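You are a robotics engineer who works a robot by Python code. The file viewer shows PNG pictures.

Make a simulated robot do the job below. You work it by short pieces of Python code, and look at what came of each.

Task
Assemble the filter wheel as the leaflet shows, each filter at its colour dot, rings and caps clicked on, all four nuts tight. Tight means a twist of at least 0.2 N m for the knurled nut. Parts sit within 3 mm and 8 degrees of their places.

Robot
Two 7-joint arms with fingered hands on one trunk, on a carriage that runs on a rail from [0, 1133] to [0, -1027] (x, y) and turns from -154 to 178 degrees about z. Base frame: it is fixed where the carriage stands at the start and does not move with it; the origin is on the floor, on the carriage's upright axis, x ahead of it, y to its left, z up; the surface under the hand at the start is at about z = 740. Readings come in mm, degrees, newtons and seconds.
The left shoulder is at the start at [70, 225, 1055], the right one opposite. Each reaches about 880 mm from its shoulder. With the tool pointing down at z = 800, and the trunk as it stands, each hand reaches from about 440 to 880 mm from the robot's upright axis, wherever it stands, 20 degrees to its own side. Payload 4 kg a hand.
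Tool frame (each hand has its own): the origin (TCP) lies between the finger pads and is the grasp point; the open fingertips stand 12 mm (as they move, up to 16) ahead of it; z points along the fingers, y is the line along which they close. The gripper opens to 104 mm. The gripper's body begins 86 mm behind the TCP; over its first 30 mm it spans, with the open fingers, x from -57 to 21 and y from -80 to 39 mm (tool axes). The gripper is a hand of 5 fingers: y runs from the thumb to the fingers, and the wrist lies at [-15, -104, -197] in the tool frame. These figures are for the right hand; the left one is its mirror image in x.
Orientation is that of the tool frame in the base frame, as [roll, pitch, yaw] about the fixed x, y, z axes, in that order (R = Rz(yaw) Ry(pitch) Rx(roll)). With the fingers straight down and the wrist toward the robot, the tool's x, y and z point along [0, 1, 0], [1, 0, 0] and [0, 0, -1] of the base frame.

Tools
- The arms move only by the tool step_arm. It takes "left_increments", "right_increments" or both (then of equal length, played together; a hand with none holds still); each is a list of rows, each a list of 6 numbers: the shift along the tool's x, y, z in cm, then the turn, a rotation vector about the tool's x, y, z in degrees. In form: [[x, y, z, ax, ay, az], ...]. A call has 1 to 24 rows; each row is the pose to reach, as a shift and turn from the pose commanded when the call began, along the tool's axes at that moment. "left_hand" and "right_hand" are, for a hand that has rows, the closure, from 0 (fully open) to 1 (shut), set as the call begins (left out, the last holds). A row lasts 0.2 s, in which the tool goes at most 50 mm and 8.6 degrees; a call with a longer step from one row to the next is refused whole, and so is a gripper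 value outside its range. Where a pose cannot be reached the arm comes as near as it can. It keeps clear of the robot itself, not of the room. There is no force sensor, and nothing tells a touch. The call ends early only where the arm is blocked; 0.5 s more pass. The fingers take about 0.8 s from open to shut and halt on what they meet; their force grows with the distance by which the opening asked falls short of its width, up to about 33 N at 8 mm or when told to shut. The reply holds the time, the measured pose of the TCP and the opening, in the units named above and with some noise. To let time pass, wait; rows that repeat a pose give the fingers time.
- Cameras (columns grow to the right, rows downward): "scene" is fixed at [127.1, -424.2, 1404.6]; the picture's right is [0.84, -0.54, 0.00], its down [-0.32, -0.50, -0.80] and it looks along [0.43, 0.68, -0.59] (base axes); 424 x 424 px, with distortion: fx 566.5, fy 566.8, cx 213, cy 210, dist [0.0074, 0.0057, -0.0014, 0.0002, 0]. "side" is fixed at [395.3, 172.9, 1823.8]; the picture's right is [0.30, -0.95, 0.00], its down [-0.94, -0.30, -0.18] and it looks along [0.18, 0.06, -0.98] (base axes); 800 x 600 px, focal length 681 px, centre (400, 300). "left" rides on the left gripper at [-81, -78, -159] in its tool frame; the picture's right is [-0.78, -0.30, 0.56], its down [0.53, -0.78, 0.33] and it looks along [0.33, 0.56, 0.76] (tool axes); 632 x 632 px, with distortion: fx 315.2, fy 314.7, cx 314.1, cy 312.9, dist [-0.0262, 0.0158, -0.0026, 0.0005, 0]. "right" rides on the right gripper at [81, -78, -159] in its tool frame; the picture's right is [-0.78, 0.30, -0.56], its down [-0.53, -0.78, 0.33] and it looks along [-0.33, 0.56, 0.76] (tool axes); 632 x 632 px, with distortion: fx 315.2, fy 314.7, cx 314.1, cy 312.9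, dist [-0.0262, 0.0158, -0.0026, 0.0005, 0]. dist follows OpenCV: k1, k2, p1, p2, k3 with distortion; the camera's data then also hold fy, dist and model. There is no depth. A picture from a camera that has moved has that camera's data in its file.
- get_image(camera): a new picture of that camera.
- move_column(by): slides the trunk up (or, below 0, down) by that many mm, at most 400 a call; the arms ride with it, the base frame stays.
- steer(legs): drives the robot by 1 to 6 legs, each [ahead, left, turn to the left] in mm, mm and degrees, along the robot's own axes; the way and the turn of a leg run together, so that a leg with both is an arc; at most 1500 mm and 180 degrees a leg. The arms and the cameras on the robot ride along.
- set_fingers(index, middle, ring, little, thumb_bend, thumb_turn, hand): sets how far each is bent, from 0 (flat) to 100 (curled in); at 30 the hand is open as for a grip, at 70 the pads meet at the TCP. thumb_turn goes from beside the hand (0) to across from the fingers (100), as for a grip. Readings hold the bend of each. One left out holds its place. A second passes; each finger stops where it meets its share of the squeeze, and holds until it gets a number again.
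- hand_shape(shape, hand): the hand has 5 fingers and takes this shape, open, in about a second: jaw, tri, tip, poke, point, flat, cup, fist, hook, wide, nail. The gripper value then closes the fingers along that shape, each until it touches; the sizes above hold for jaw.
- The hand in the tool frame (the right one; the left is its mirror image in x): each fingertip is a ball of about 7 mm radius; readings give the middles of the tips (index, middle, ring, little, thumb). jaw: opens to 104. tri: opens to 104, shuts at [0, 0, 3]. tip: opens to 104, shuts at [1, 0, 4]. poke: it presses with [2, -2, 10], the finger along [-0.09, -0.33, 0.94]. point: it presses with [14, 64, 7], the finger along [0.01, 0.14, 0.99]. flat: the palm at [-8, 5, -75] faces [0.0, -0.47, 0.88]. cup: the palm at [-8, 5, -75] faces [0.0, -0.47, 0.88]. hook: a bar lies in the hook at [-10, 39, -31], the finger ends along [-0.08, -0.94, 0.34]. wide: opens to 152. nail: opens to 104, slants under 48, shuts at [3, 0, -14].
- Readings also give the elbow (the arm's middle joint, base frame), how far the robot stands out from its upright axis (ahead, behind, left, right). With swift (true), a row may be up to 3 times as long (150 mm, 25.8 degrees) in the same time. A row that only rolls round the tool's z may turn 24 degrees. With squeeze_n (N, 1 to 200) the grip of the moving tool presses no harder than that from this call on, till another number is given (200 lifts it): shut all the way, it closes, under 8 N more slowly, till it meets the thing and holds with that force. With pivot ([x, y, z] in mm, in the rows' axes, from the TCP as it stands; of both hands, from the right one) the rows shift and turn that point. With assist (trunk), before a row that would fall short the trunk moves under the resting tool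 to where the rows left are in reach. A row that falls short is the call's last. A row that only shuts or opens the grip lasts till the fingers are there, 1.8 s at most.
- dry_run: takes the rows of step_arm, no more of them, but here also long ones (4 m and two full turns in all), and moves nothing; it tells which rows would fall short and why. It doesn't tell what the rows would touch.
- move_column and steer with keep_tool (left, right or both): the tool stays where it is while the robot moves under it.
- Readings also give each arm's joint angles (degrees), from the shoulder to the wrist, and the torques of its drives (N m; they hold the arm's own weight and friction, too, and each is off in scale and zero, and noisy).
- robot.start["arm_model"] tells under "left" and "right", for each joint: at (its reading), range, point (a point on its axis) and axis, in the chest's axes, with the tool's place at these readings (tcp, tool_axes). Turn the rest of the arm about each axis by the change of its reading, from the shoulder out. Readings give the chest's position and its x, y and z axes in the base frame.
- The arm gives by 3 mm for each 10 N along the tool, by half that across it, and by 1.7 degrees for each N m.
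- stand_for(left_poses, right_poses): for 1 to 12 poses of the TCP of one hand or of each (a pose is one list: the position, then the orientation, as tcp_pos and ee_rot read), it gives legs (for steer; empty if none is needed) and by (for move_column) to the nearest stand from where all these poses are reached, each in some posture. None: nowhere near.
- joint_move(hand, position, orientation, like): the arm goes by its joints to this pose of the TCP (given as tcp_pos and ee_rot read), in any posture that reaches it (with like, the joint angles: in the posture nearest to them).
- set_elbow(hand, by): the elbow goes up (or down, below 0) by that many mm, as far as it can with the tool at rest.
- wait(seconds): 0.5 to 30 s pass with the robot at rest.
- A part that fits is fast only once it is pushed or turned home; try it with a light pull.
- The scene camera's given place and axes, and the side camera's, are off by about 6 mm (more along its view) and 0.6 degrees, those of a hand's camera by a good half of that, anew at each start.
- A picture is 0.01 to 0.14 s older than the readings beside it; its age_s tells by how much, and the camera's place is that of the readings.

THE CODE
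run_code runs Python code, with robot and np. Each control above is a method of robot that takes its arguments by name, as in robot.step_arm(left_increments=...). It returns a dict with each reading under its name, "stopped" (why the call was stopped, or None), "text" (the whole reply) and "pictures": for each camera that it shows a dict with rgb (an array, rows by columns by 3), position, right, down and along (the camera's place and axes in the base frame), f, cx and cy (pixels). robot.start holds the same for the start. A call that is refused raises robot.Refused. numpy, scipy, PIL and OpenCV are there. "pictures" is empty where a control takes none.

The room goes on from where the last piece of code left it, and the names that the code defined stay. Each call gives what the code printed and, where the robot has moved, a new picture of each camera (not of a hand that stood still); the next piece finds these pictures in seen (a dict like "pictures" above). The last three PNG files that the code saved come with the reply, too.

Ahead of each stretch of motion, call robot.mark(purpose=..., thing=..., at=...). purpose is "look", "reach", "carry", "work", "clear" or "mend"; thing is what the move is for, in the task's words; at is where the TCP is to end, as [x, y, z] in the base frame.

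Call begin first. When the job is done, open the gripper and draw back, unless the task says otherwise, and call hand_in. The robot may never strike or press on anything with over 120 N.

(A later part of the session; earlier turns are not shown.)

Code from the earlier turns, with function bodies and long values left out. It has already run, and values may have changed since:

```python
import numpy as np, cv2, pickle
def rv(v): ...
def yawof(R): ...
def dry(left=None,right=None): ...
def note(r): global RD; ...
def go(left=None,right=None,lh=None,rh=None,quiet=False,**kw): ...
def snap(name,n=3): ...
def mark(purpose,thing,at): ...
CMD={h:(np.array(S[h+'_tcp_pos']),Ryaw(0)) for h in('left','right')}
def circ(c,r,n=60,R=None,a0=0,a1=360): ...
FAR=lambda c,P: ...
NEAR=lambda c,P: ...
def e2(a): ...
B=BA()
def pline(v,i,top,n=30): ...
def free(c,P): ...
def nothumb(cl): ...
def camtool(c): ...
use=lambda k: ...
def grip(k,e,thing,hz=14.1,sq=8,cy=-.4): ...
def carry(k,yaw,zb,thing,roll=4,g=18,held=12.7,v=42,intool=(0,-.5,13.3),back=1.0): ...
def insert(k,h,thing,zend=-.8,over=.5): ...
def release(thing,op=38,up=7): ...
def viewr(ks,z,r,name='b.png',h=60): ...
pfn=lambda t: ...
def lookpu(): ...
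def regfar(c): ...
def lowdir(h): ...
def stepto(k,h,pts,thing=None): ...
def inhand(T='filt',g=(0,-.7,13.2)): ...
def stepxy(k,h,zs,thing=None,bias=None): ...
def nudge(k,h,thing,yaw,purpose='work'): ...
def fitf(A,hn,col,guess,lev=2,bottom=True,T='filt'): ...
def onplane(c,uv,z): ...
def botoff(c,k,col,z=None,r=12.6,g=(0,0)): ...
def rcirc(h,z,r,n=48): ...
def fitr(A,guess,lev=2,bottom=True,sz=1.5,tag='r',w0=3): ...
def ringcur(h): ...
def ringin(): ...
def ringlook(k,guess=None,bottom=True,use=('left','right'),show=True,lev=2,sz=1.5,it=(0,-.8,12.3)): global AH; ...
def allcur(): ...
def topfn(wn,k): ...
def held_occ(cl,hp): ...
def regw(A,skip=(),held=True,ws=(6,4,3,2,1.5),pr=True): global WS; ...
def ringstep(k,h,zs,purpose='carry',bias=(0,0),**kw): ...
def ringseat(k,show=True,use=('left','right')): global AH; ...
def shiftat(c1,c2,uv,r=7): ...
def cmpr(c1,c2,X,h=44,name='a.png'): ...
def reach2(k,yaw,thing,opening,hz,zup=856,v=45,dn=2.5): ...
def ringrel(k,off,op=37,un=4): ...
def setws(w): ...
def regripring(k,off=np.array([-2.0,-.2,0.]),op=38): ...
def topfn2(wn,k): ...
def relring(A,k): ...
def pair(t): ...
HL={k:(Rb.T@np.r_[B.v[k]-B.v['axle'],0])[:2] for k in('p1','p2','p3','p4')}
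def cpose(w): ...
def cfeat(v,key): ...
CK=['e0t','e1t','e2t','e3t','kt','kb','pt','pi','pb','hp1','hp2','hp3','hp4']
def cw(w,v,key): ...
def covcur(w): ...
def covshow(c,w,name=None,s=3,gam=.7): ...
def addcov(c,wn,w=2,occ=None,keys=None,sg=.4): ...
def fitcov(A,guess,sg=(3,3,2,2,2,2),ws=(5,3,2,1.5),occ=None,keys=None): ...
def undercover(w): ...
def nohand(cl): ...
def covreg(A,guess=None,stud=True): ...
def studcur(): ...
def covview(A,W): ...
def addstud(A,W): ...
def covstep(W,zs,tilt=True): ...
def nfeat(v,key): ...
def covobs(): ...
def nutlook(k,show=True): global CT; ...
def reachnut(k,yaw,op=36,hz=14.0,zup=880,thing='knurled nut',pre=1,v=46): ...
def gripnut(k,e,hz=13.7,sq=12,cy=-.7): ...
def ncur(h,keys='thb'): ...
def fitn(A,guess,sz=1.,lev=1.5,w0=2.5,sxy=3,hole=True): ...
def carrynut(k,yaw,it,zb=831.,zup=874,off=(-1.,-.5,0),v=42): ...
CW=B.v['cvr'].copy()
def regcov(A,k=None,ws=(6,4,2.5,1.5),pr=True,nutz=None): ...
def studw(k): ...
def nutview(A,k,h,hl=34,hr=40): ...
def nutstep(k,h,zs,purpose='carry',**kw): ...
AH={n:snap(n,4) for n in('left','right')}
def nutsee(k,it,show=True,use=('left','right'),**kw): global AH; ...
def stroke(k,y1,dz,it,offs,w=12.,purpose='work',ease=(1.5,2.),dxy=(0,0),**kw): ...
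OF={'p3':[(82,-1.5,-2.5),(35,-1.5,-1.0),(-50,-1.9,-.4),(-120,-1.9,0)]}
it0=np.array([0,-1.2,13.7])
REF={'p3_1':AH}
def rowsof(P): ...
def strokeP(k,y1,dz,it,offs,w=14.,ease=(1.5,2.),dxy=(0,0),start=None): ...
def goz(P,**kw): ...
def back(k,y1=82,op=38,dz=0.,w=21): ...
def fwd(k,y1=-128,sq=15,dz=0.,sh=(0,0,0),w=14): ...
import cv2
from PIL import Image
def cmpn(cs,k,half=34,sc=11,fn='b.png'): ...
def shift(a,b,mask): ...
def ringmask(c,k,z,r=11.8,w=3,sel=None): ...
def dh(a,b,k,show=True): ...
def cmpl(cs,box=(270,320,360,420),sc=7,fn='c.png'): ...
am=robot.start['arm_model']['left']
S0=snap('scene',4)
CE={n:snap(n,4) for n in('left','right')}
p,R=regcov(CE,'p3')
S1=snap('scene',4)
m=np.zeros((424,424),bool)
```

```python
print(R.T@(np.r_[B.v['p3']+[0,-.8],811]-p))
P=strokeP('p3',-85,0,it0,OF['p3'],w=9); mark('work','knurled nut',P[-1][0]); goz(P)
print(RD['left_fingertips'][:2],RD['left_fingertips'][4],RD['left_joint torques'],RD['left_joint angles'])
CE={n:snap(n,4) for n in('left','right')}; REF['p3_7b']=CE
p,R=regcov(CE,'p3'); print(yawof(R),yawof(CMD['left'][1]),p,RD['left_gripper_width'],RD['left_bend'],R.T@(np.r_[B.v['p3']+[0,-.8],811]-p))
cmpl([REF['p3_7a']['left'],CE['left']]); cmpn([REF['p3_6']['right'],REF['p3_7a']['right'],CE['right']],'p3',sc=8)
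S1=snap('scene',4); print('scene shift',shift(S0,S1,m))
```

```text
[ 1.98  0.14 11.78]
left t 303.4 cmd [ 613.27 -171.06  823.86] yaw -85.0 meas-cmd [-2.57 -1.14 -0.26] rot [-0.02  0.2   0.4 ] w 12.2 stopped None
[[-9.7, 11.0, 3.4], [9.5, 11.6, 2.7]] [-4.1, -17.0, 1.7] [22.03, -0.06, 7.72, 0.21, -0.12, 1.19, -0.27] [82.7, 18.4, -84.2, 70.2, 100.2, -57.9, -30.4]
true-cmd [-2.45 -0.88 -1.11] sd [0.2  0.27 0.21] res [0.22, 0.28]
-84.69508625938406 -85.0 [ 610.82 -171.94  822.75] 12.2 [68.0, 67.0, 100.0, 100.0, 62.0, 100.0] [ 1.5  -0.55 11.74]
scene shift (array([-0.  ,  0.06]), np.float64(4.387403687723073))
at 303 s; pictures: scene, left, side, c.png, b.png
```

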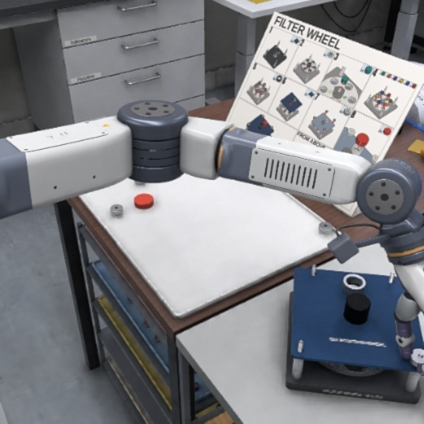

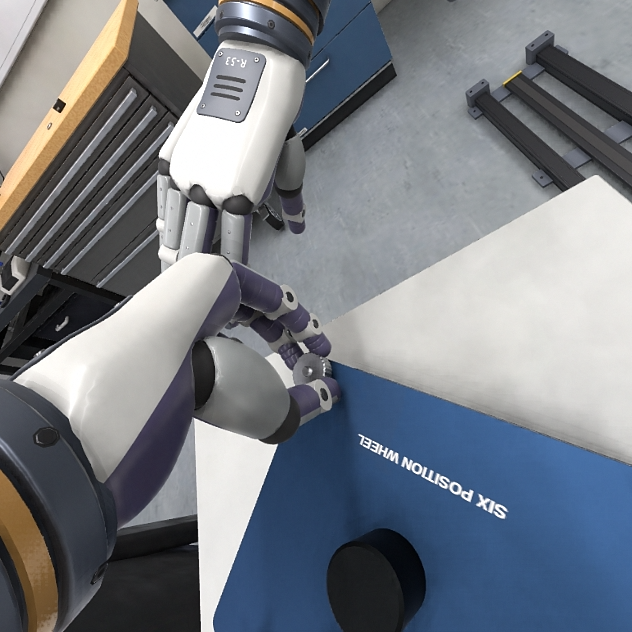

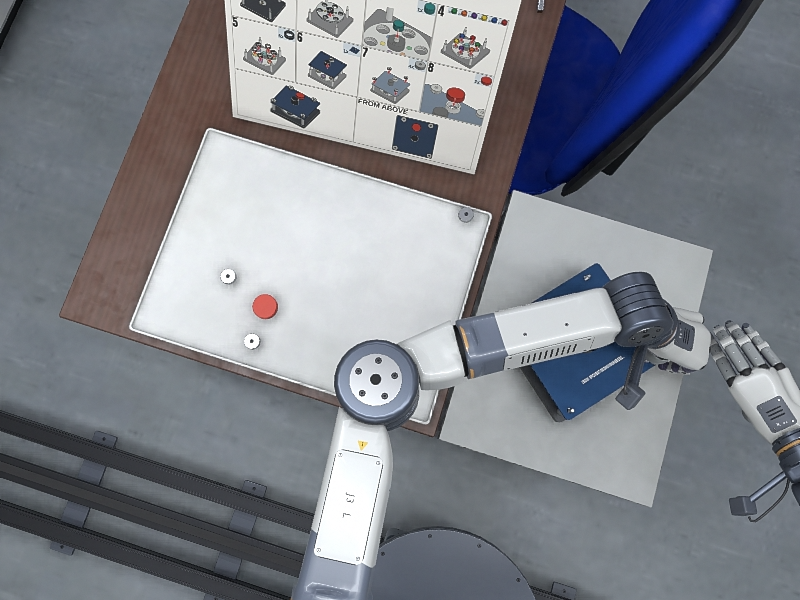

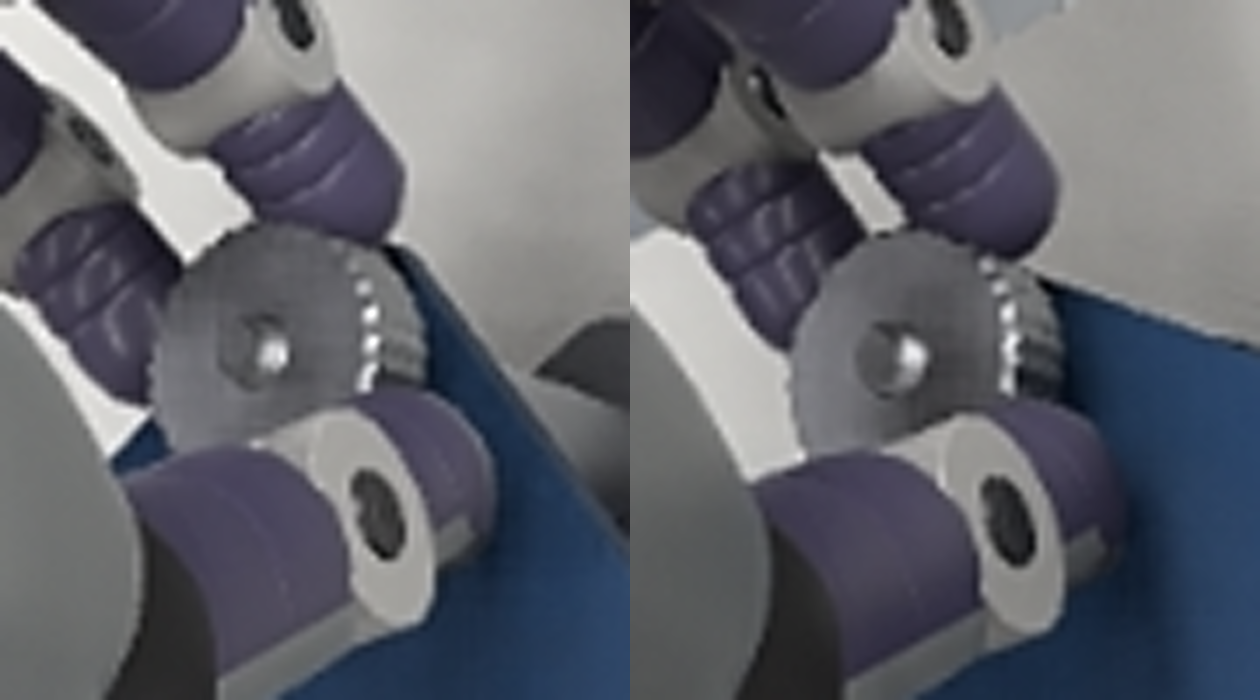

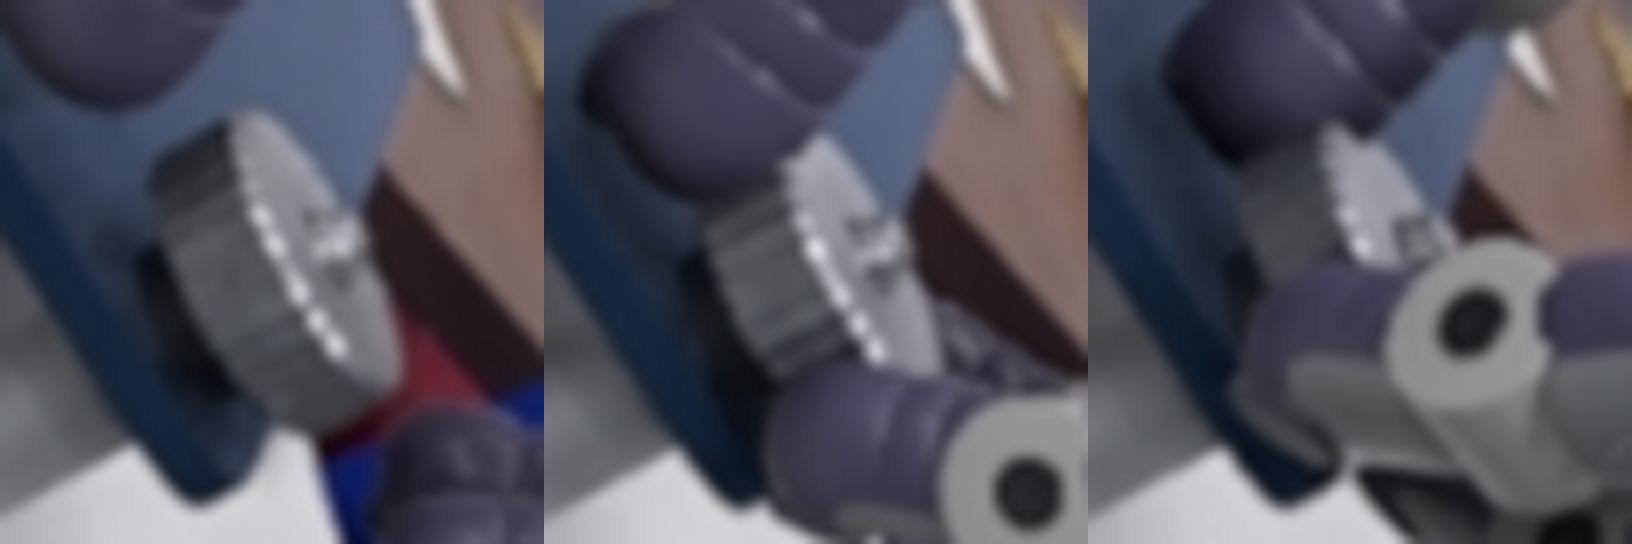

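```python
from scipy.ndimage import map_coordinates
def unwrap(c,ctr,zt,rs=np.arange(8,14.01,.1),zs=None,da=.5):
    a=np.radians(np.arange(0,360,da)); G=c.rgb.astype(float).mean(2); out=[]
    for r in rs:
        U=c.proj(np.c_[ctr[0]+r*np.cos(a),ctr[1]+r*np.sin(a),np.full(len(a),zt)]); out.append(map_coordinates(G,[U[:,1],U[:,0]],order=3))
    for z in np.arange(0,-9,-.2):
        U=c.proj(np.c_[ctr[0]+11.8*np.cos(a),ctr[1]+11.8*np.sin(a),np.full(len(a),zt+z)]); out.append(map_coordinates(G,[U[:,1],U[:,0]],order=3))
    return np.array(out)
ims=[]; UW={}
for key in ['p3_5e','p3_6e','p3_6','p3_7a','p3_7b']:
    c=REF[key]['left']; p,R=camtool(c)
    h,sd=fitn({'left':c},np.r_[B.v['p3']+[0,-.8],811.2,0,0],sz=.15)
    print(key,h,yawof(R)); UW[key]=u=unwrap(c,h[:2],h[2]+13.9); ims.append(u); ims.append(np.full((3,720),255))
Image.fromarray(cv2.resize(np.clip(np.vstack(ims),0,255).astype(np.uint8),None,fx=2,fy=2,interpolation=cv2.INTER_CUBIC)).save('a.png')
```

```text
p3_5e [ 612.74 -170.75  811.22    0.43    0.47] -127.91245118720478
p3_6e [ 612.95 -170.82  811.21   -0.14   -0.04] -127.84212239222532
p3_6 [ 612.5  -171.28  811.25   -0.59   -0.66] -29.982692916095065
p3_7a [ 612.17 -170.99  811.21   -0.54    0.3 ] -55.17954136197956
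p3_7b [ 612.58 -170.5   811.22   -0.21    0.23] -84.69508625938406
at 303 s; pictures: a.png
```

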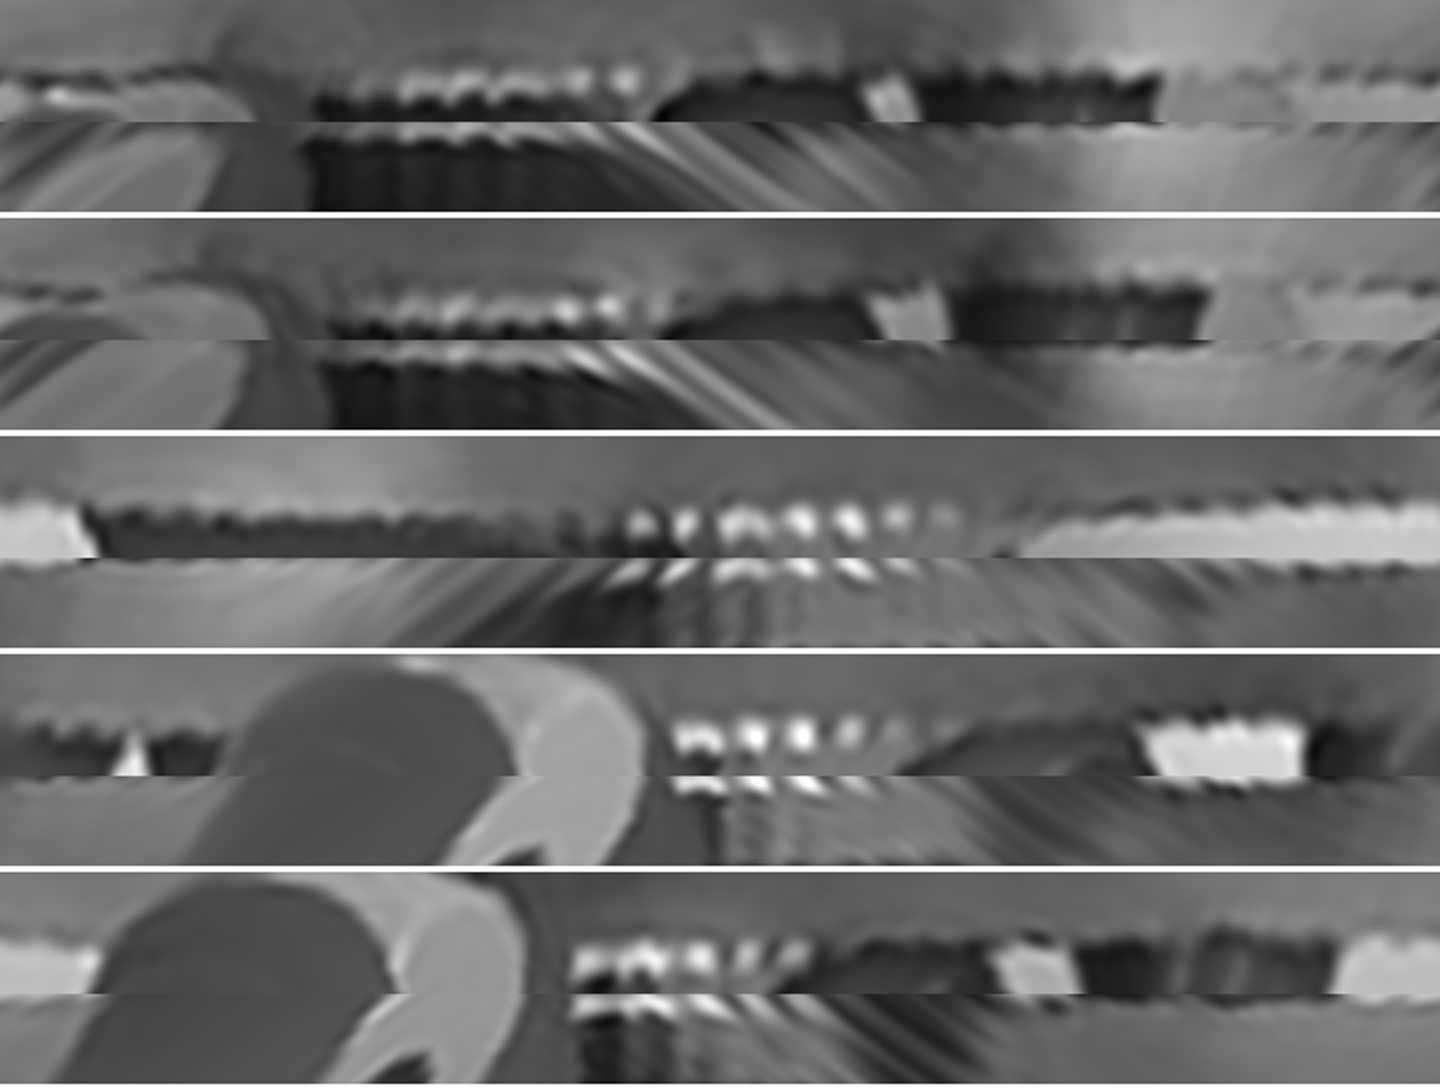

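```python
def tq(n=4):
    out=[]
    for i in range(n):
        r=robot.wait(seconds=.5); note(r); out.append(r['left_joint torques']+[r['left_ee_rot'][2]]); 
    out=np.array(out); print(out); return out
TL=tq(4); print(TL.mean(0),TL.std(0)); print(RD['left_fingertips'][:2],RD['left_fingertips'][4])
from scipy.spatial.transform import Rotation as Rot
def jac(q,pt_tool=np.zeros(3)):
    A=np.eye(3); t=np.zeros(3); ax=[];pt=[]
    for i in range(7):
        a=A@np.array(am['axis'][i]); p=A@np.array(am['point'][i])+t; ax.append(a); pt.append(p)
        Ri=Rot.from_rotvec(a*np.radians(q[i]-am['at'][i])).as_matrix(); A=Ri@A; t=Ri@(t-p)+p
    Rt=A@np.array(am['tool_axes']).T; tcp=A@np.array(am['tcp'])+t+Rt@pt_tool
    J=np.array([np.r_[Rt.T@np.cross(a,(tcp-p)/1000),Rt.T@a] for a,p in zip(ax,pt)]); return J,tcp,Rt
J,tcp,Rt=jac(RD['left_joint angles'],np.array([1.5,-.5,3])); print(J.round(3)); print(np.linalg.pinv(J).round(2))
```

```text
[[22.12  0.15  7.72  0.22 -0.12  1.14 -0.27  5.5 ]
 [23.5   1.82  9.32 -2.99 -1.23  2.55 -0.5   5.1 ]
 [25.19  3.54  9.66 -4.31 -1.99  2.84 -0.5   4.9 ]
 [21.59  5.32  6.53 -3.97 -1.78  0.78 -0.35  4.5 ]]
[23.1   2.71  8.31 -2.76 -1.28  1.83 -0.41  5.  ] [1.39 1.93 1.26 1.79 0.72 0.88 0.1  0.36]
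[[-8.5, 0.0, 1.8], [9.1, 5.6, 5.1]] [1.5, 3.4, -0.5]
[[ 0.23  0.05 -0.55 -0.22  0.98  0.  ]
 [ 0.37 -0.51  0.03  0.12  0.03 -0.99]
 [ 0.07  0.18 -0.41 -0.99  0.1  -0.12]
 [-0.37  0.16 -0.05 -0.11  0.07  0.99]
 [-0.18  0.09 -0.06 -0.44 -0.9   0.02]
 [ 0.11  0.18 -0.08 -0.86  0.41 -0.31]
 [-0.04  0.01 -0.01  0.   -0.6  -0.8 ]]
[[-0.15 -1.64  0.86 -5.09  1.48 -1.28 -3.88]
 [ 0.2  -2.86 -0.13 -2.73 -0.15  0.12  0.14]
 [-1.51 -0.12 -0.54 -0.37 -0.61  1.34 -0.77]
 [ 0.45 -0.54 -0.4  -0.51 -0.2  -0.72  0.37]
 [ 0.15  0.34 -0.35  1.02 -0.94  0.75  0.59]
 [-0.13 -0.22  0.29 -0.57  0.59 -0.56 -1.5 ]]
at 306 s; pictures: scene, left, side
```

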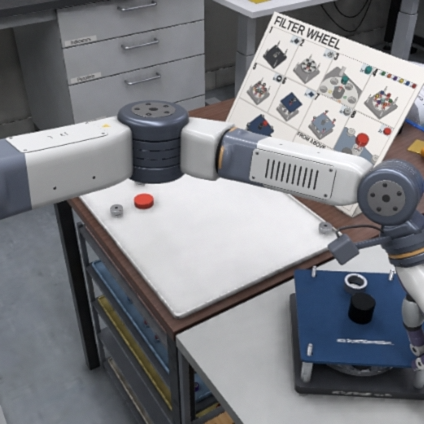

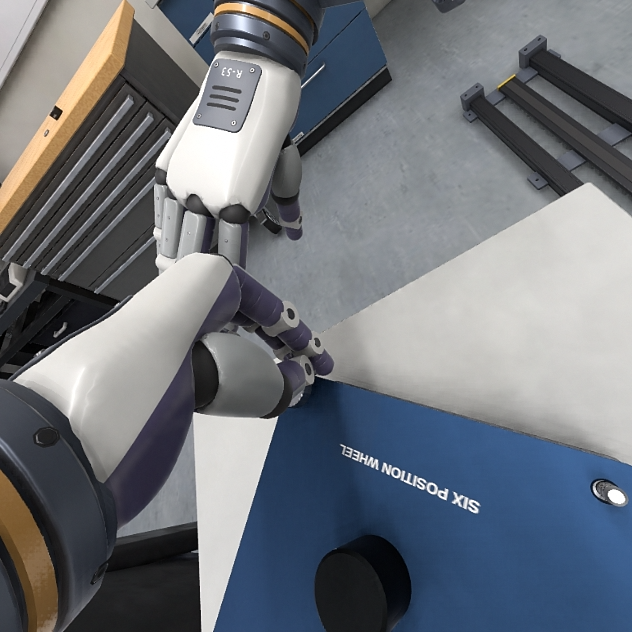

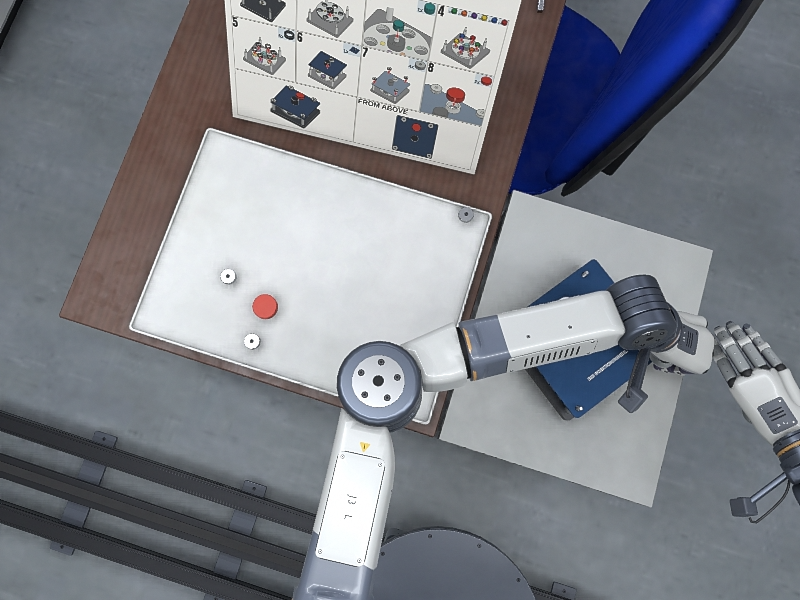

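```python
CM={n:snap(n,2) for n in('left','right','side','scene')}
def cr(c,box,sc): return cv2.resize(np.clip(c.rgb,0,255).astype(np.uint8)[box[1]:box[3],box[0]:box[2]],None,fx=sc,fy=sc,interpolation=cv2.INTER_CUBIC)
Image.fromarray(np.hstack([cr(CM['left'],(240,300,380,440),5),cr(CM['right'],(190,140,330,280),5)])).save('a.png')
Image.fromarray(np.clip(CM['right'].rgb,0,255).astype(np.uint8)).save('b.png')
print({k:v for k,v in RD.items() if k.startswith('left')})
```

```text
{'left_tcp_pos': [605.4, -177.1, 825.1], 'left_ee_rot': [179.7, 0.1, 4.5], 'left_gripper_width': 0.0, 'left_shape': 'tri', 'left_bend': [72.0, 70.0, 96.0, 97.0, 75.0, 100.0], 'left_fingertips': [[-8.5, 0.0, 1.8], [9.1, 5.6, 5.1], [25.7, -8.1, -57.3], [35.9, -8.1, -62.9], [1.5, 3.4, -0.5]], 'left_joint angles': [82.7, 18.0, -84.1, 70.1, 100.5, -58.1, -30.9], 'left_joint torques': [21.59, 5.32, 6.53, -3.97, -1.78, 0.78, -0.35], 'left_elbow': [434.8, 198.0, 1014.6]}
at 306 s; pictures: a.png, b.png
```

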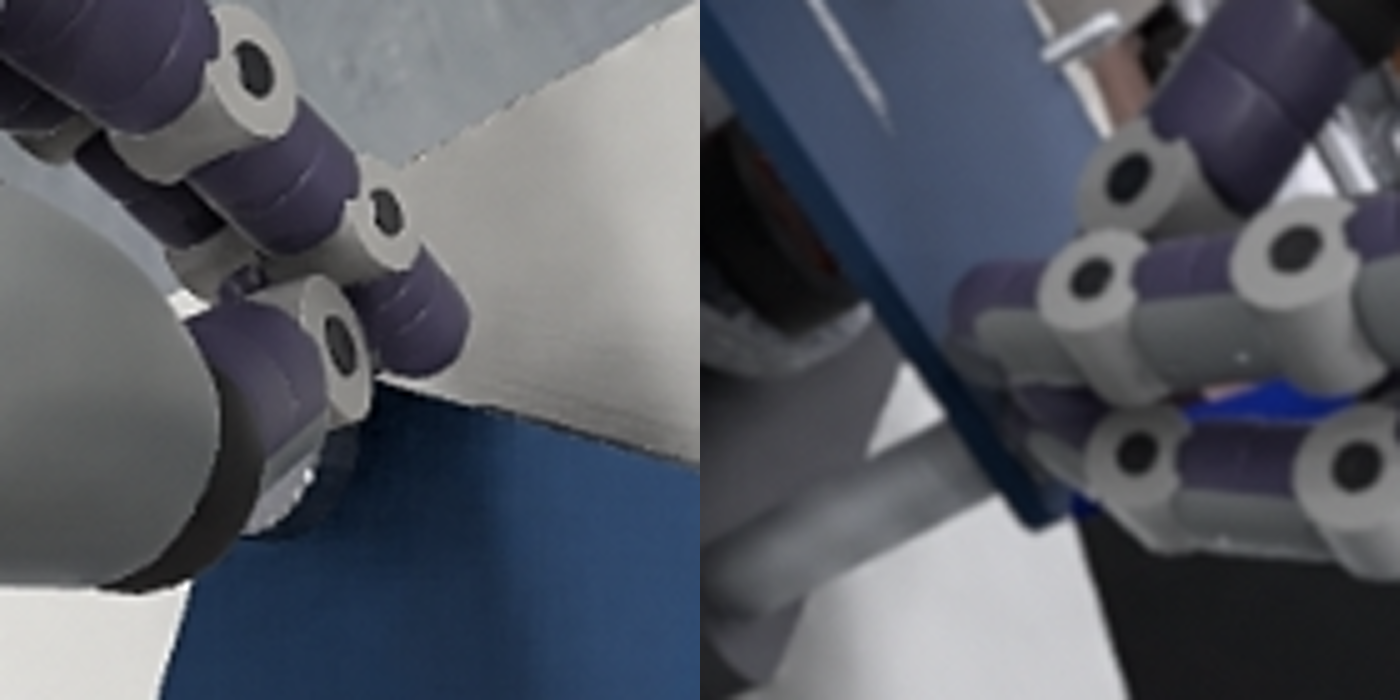

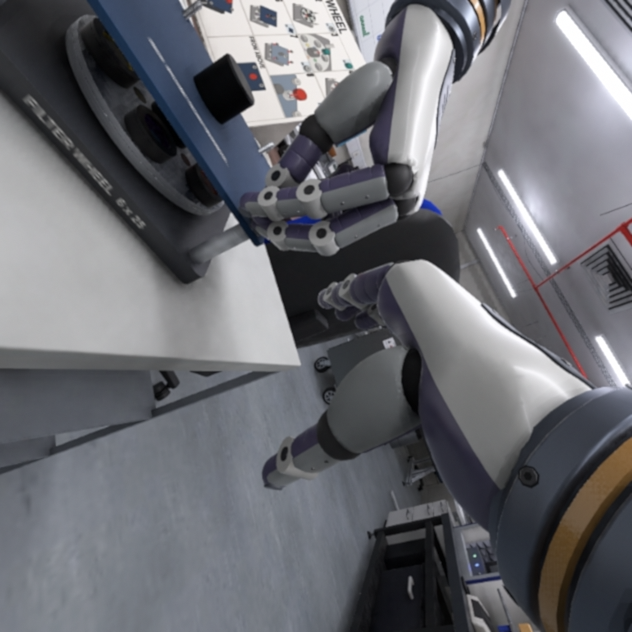

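```python
V0={k:np.array(B.v[k]) for k in ['p1','p2','p3','p4','axle','hole','pin','bp','cvr']}; CW0=np.array(CW)
def Tw(X,t):
    X=np.array(X,float); Y=X.copy(); Y[...,:2]=(X[...,:2]-V0['axle'])@rv([0,0,t[2]])[:2,:2].T+V0['axle']+t[:2]; return Y
CUR0={k:cw(CW0,B.v,k) for k in CK+['e0b','e1b','e2b','e3b']}
PL0={(i,tp):pline(B.v,i,tp) for i in range(4) for tp in (0,1)}
t0=np.array([7,-2,4.4])
cR=CM['right']; B.par('c%d'%cR.id,B.v['c%d'%REF['p3_7b']['right'].id],[.3]*3+[.05]*3); 
for n in CM: B.setc(CM[n])
def showT(t,names=('side','right','scene','left')):
    cur=[Tw(x,t) for x in list(CUR0.values())+list(PL0.values())]+[circ(Tw(np.r_[V0['p3'],z],t),11.8,30) for z in (815.3,824.2)]+[circ(Tw(np.r_[V0[k],826.8],t),3,12) for k in HL]
    ims=[]
    for n,box in zip(names,[(480,240,690,450),(0,0,320,320),(270,255,424,409),(190,190,632,632)]):
        c=CM[n]; B.setc(c); s=760/(box[2]-box[0]); im=cv2.resize(np.clip(c.rgb,0,255).astype(np.uint8)[box[1]:box[3],box[0]:box[2]],(760,760),interpolation=cv2.INTER_CUBIC)
        for X in cur:
            for u in c.proj(X):
                if np.isfinite(u).all() and abs(u).max()<2000: cv2.circle(im,(int(round((u[0]-box[0]+.5)*s)),int(round((u[1]-box[1]+.5)*s))),1,(255,0,255),-1)
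        ims.append(im)
    Image.fromarray(np.vstack([np.hstack(ims[:2]),np.hstack(ims[2:])])).save('a.png')
showT(t0)
```

```text
at 306 s; pictures: a.png
```

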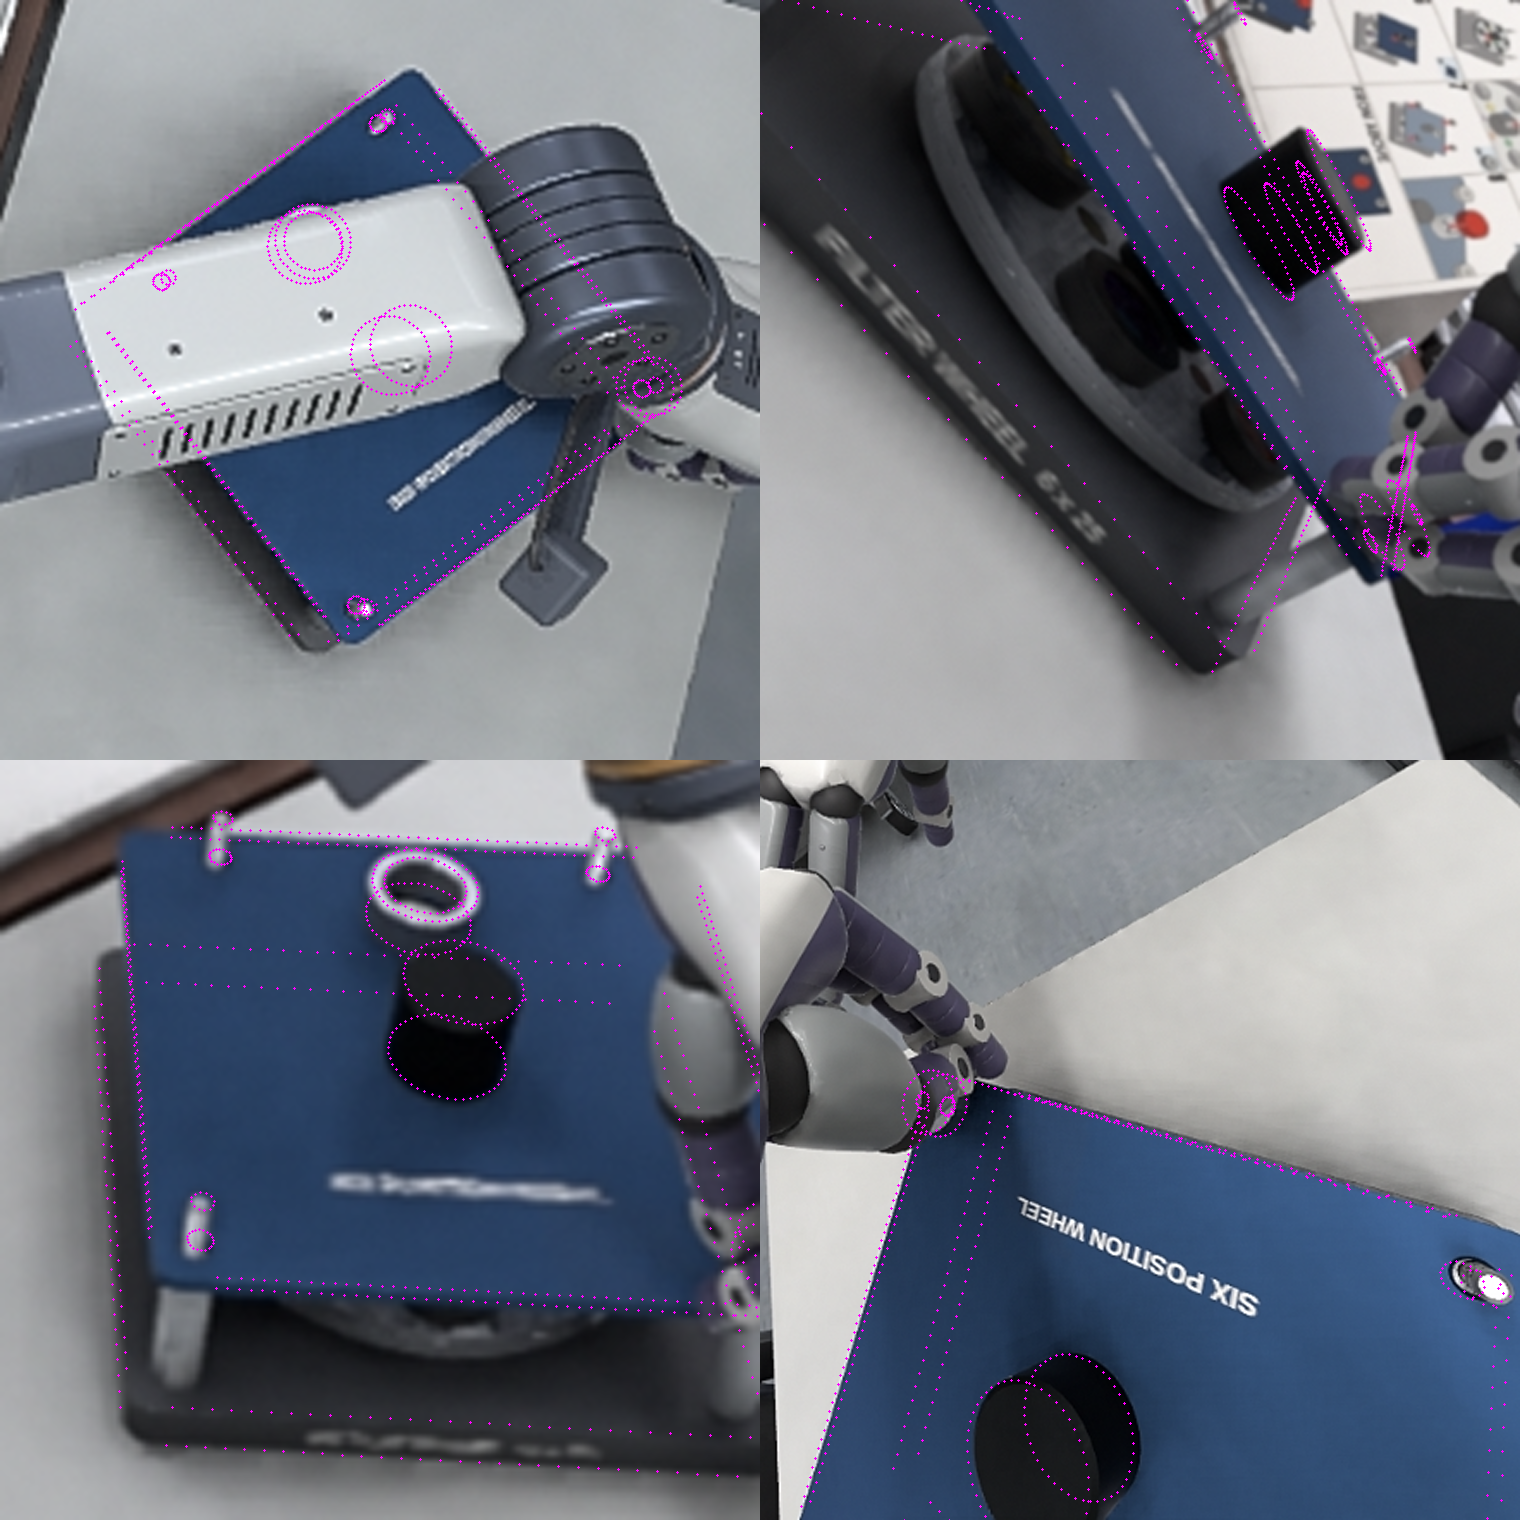

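```python
p,R=camtool(CM['left']); print(p,R.T@(Tw(np.r_[V0['p3'],811],t0)-p))
p0,R0=CMD['left']
P=[(np.array(x,float),R0) for x in [(608,-175,824.3),(603.5,-177.5,827),(601.5,-178,835),(601.5,-178,843),(601.5,-178,846)]]
t=dry(P); print(t[:300]); assert 'short' not in t
mark('mend','knurled nut',P[-1][0]); go(P)
print(RD['left_joint torques'],RD['left_joint angles'],RD['left_fingertips'])
CM={n:snap(n,3) for n in('left','right','side','scene')}
B.par('c%d'%CM['right'].id,B.v['c%d'%REF['p3_7b']['right'].id],[.3]*3+[.05]*3); showT(t0)
```

```text
[ 605.96 -175.85  824.81] [21.74 -2.59 13.75]
every row is in reach
left fingertips at the last pose, as now bent (base frame): [[592.0, -180.0, 844.0], [610.0, -184.0, 841.0], [624.0, -169.0, 903.0], [635.0, -168.0, 909.0], [602.0, -183.0, 847.0]]
left t 307.1 cmd [ 601.5 -178.   846. ] yaw -85.0 meas-cmd [-3.  -0.6 -0.8] rot [-0.  -0.   0.1] w 0.0 stopped None
[19.97, -0.68, 7.29, 0.2, 0.26, 0.76, 0.02] [84.5, 18.5, -83.6, 73.0, 99.5, -59.2, -27.0] [[-7.6, -3.0, 1.5], [9.6, -0.3, 2.0], [25.0, -5.1, -65.1], [36.2, -5.2, -70.8], [0.0, 9.5, -3.2]]
at 307 s; pictures: scene, left, side, a.png
```

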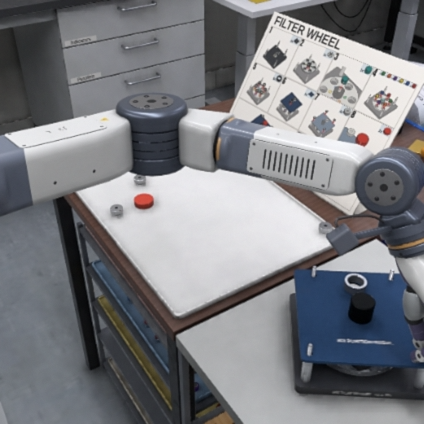

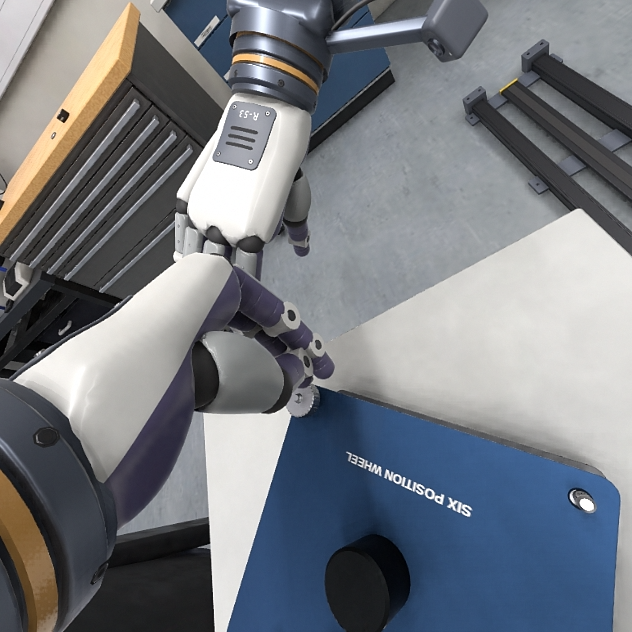

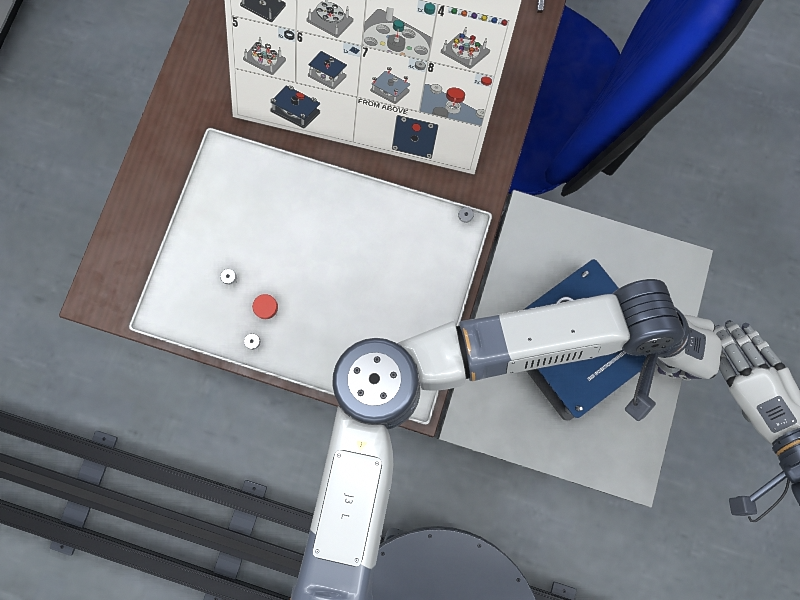

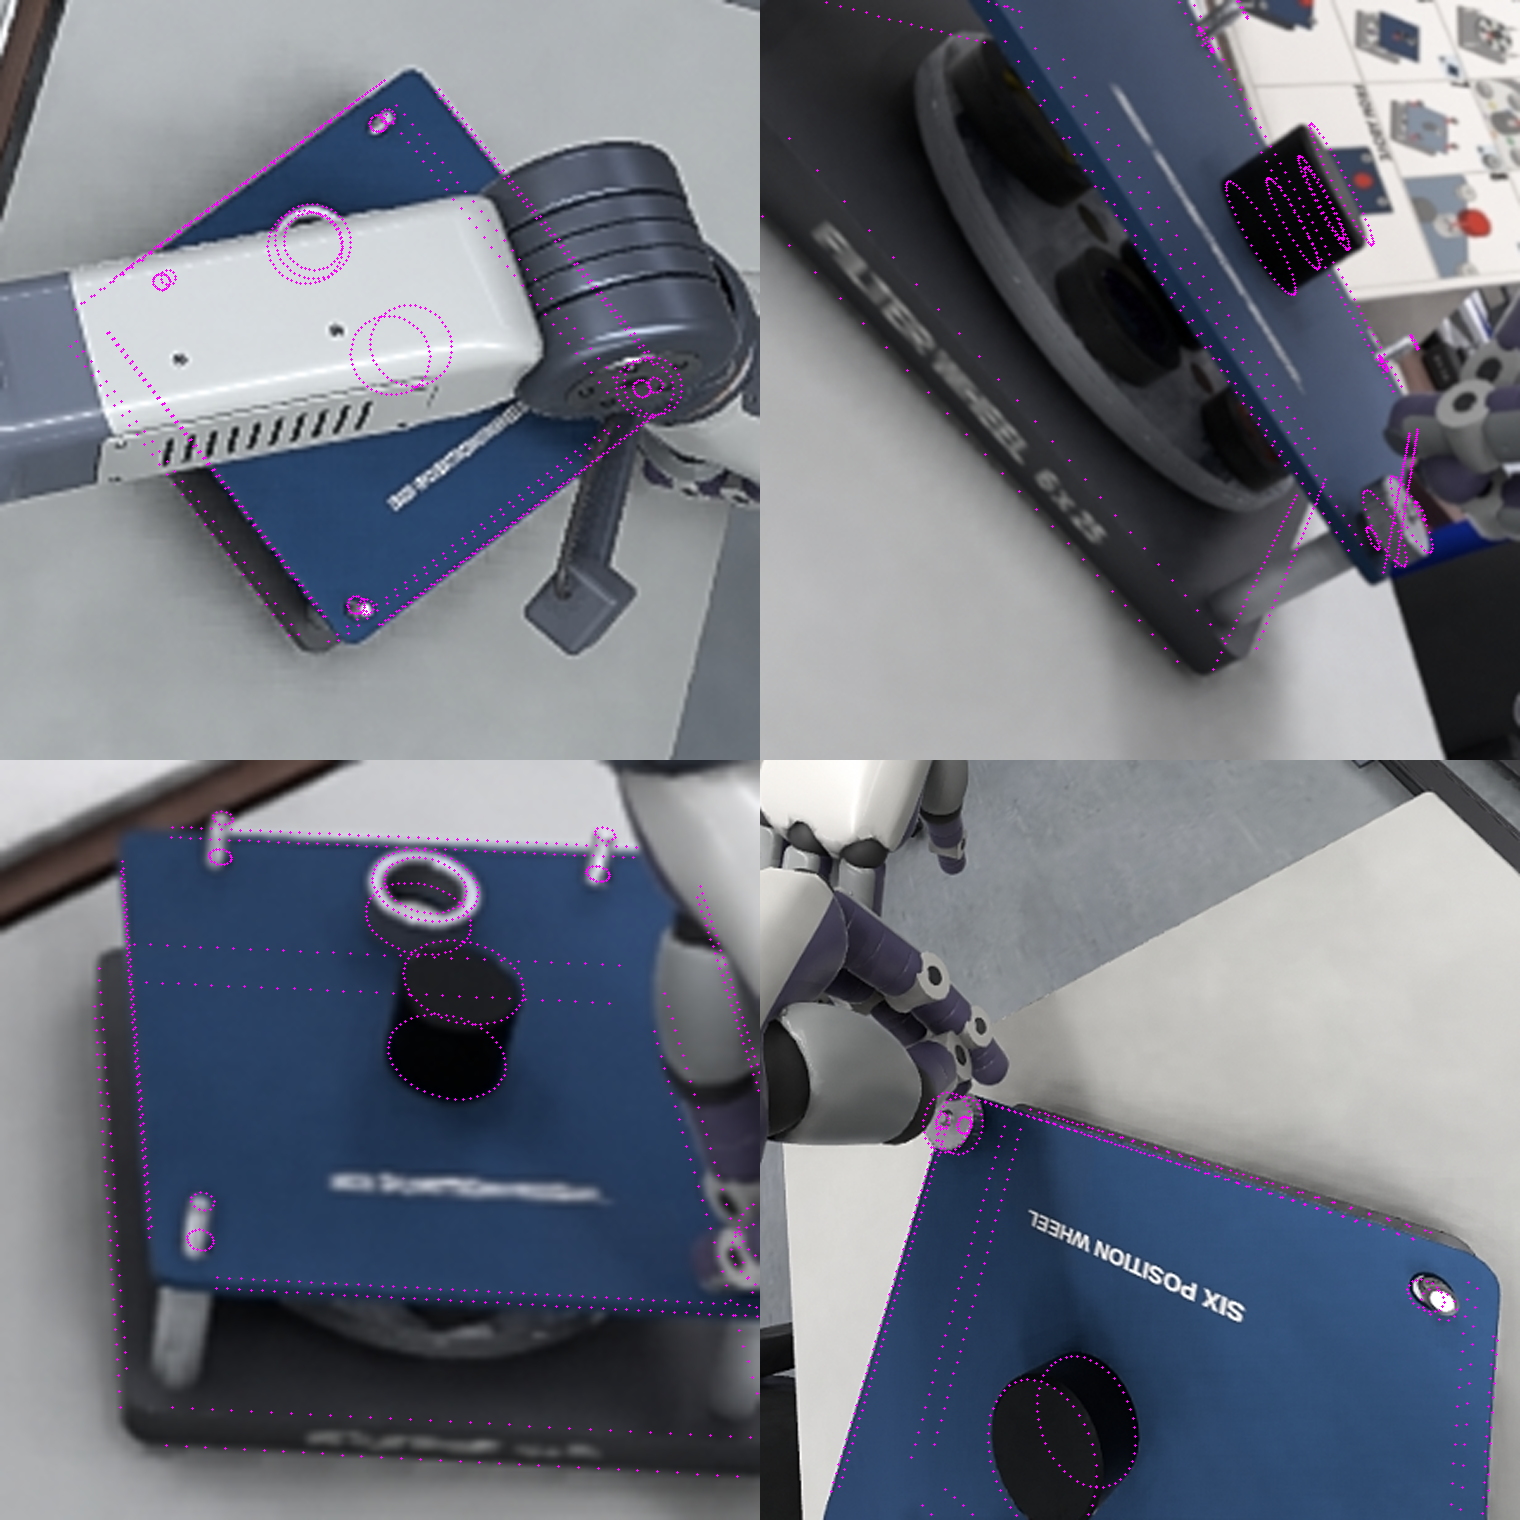

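```python
def fitT(A,t0,name='tB',ws=(4,2.5,1.5,1.5)):
    B.par(name,t0,[3,3,1.5]); cl=A['left']; ids=[c.id for c in A.values()]
    B.par('c%d'%cl.id,np.zeros(6),[1.2,1.2,1.,.1,.1,.1])
    m=nothumb(cl); nh=nohand(cl)
    for w in ws:
        for q in [q for q in B.F if q[0] in ids]: B.F.pop(q)
        t=B.v[name]; o,R=cpose(CW0); o=Tw(o,t); R=rv([0,0,t[2]])@R
        for n,c in A.items():
            B.setc(c); cl_=R.T@(c.p-o); mk=lambda c,P:free(c,P)&m(c,P)&nh(c,P)
            for i in range(4):
                near=cl_[:2]@e2(90*i)>90; k2='e%d'%i+('b' if near else 't')
                if n=='right' and i<2: continue
                B.edge('T'+k2,c,[name],lambda v,k2=k2:Tw(CUR0[k2],v[name]),mask=mk,closed=False,w=w if n in('left','right') else min(w,2),thr=12,sg=.5)
            for k2,mm in (('kt',FAR),('kb',NEAR),('pt',None),('pi',None)):
                if n=='right' and k2!='kb': continue
                B.edge('T'+k2,c,[name],lambda v,k2=k2:Tw(CUR0[k2],v[name]),mask=(lambda c,P,mm=mm:mk(c,P)&(mm(c,P) if mm else True)),w=min(w,2),thr=4,sg=.5)
        B.solve(3,free=[name,'c%d'%cl.id],keys=lambda k:k[0] in ids and k[1].startswith('T'))
    p,R=camtool(cl); print(B.v[name],B.sd[name],'true-cmd',p-cl.rd['cmd']['left'][0],'meas-cmd',np.array(cl.rd['left_tcp_pos'])-cl.rd['cmd']['left'][0],B.v['c%d'%cl.id])
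    return B.v[name].copy()
tA=fitT({n:CM[n] for n in('left','scene','side')},t0)
tb=fitT({n:CM[n] for n in('left',)},tA)
showT(tb)
```

```text
[ 5.69 -2.93  4.4 ] [0.14 0.13 0.1 ] true-cmd [-2.83 -0.84 -0.62] meas-cmd [-3.  -0.6 -0.8] [-0.73 -0.09 -0.38  0.01  0.17 -0.09]
[ 5.42 -3.    4.39] [1.11 1.11 0.15] true-cmd [-3.11 -0.9  -0.62] meas-cmd [-3.  -0.6 -0.8] [-0.53 -0.26 -0.46  0.01  0.18 -0.09]
at 307 s; pictures: a.png
```

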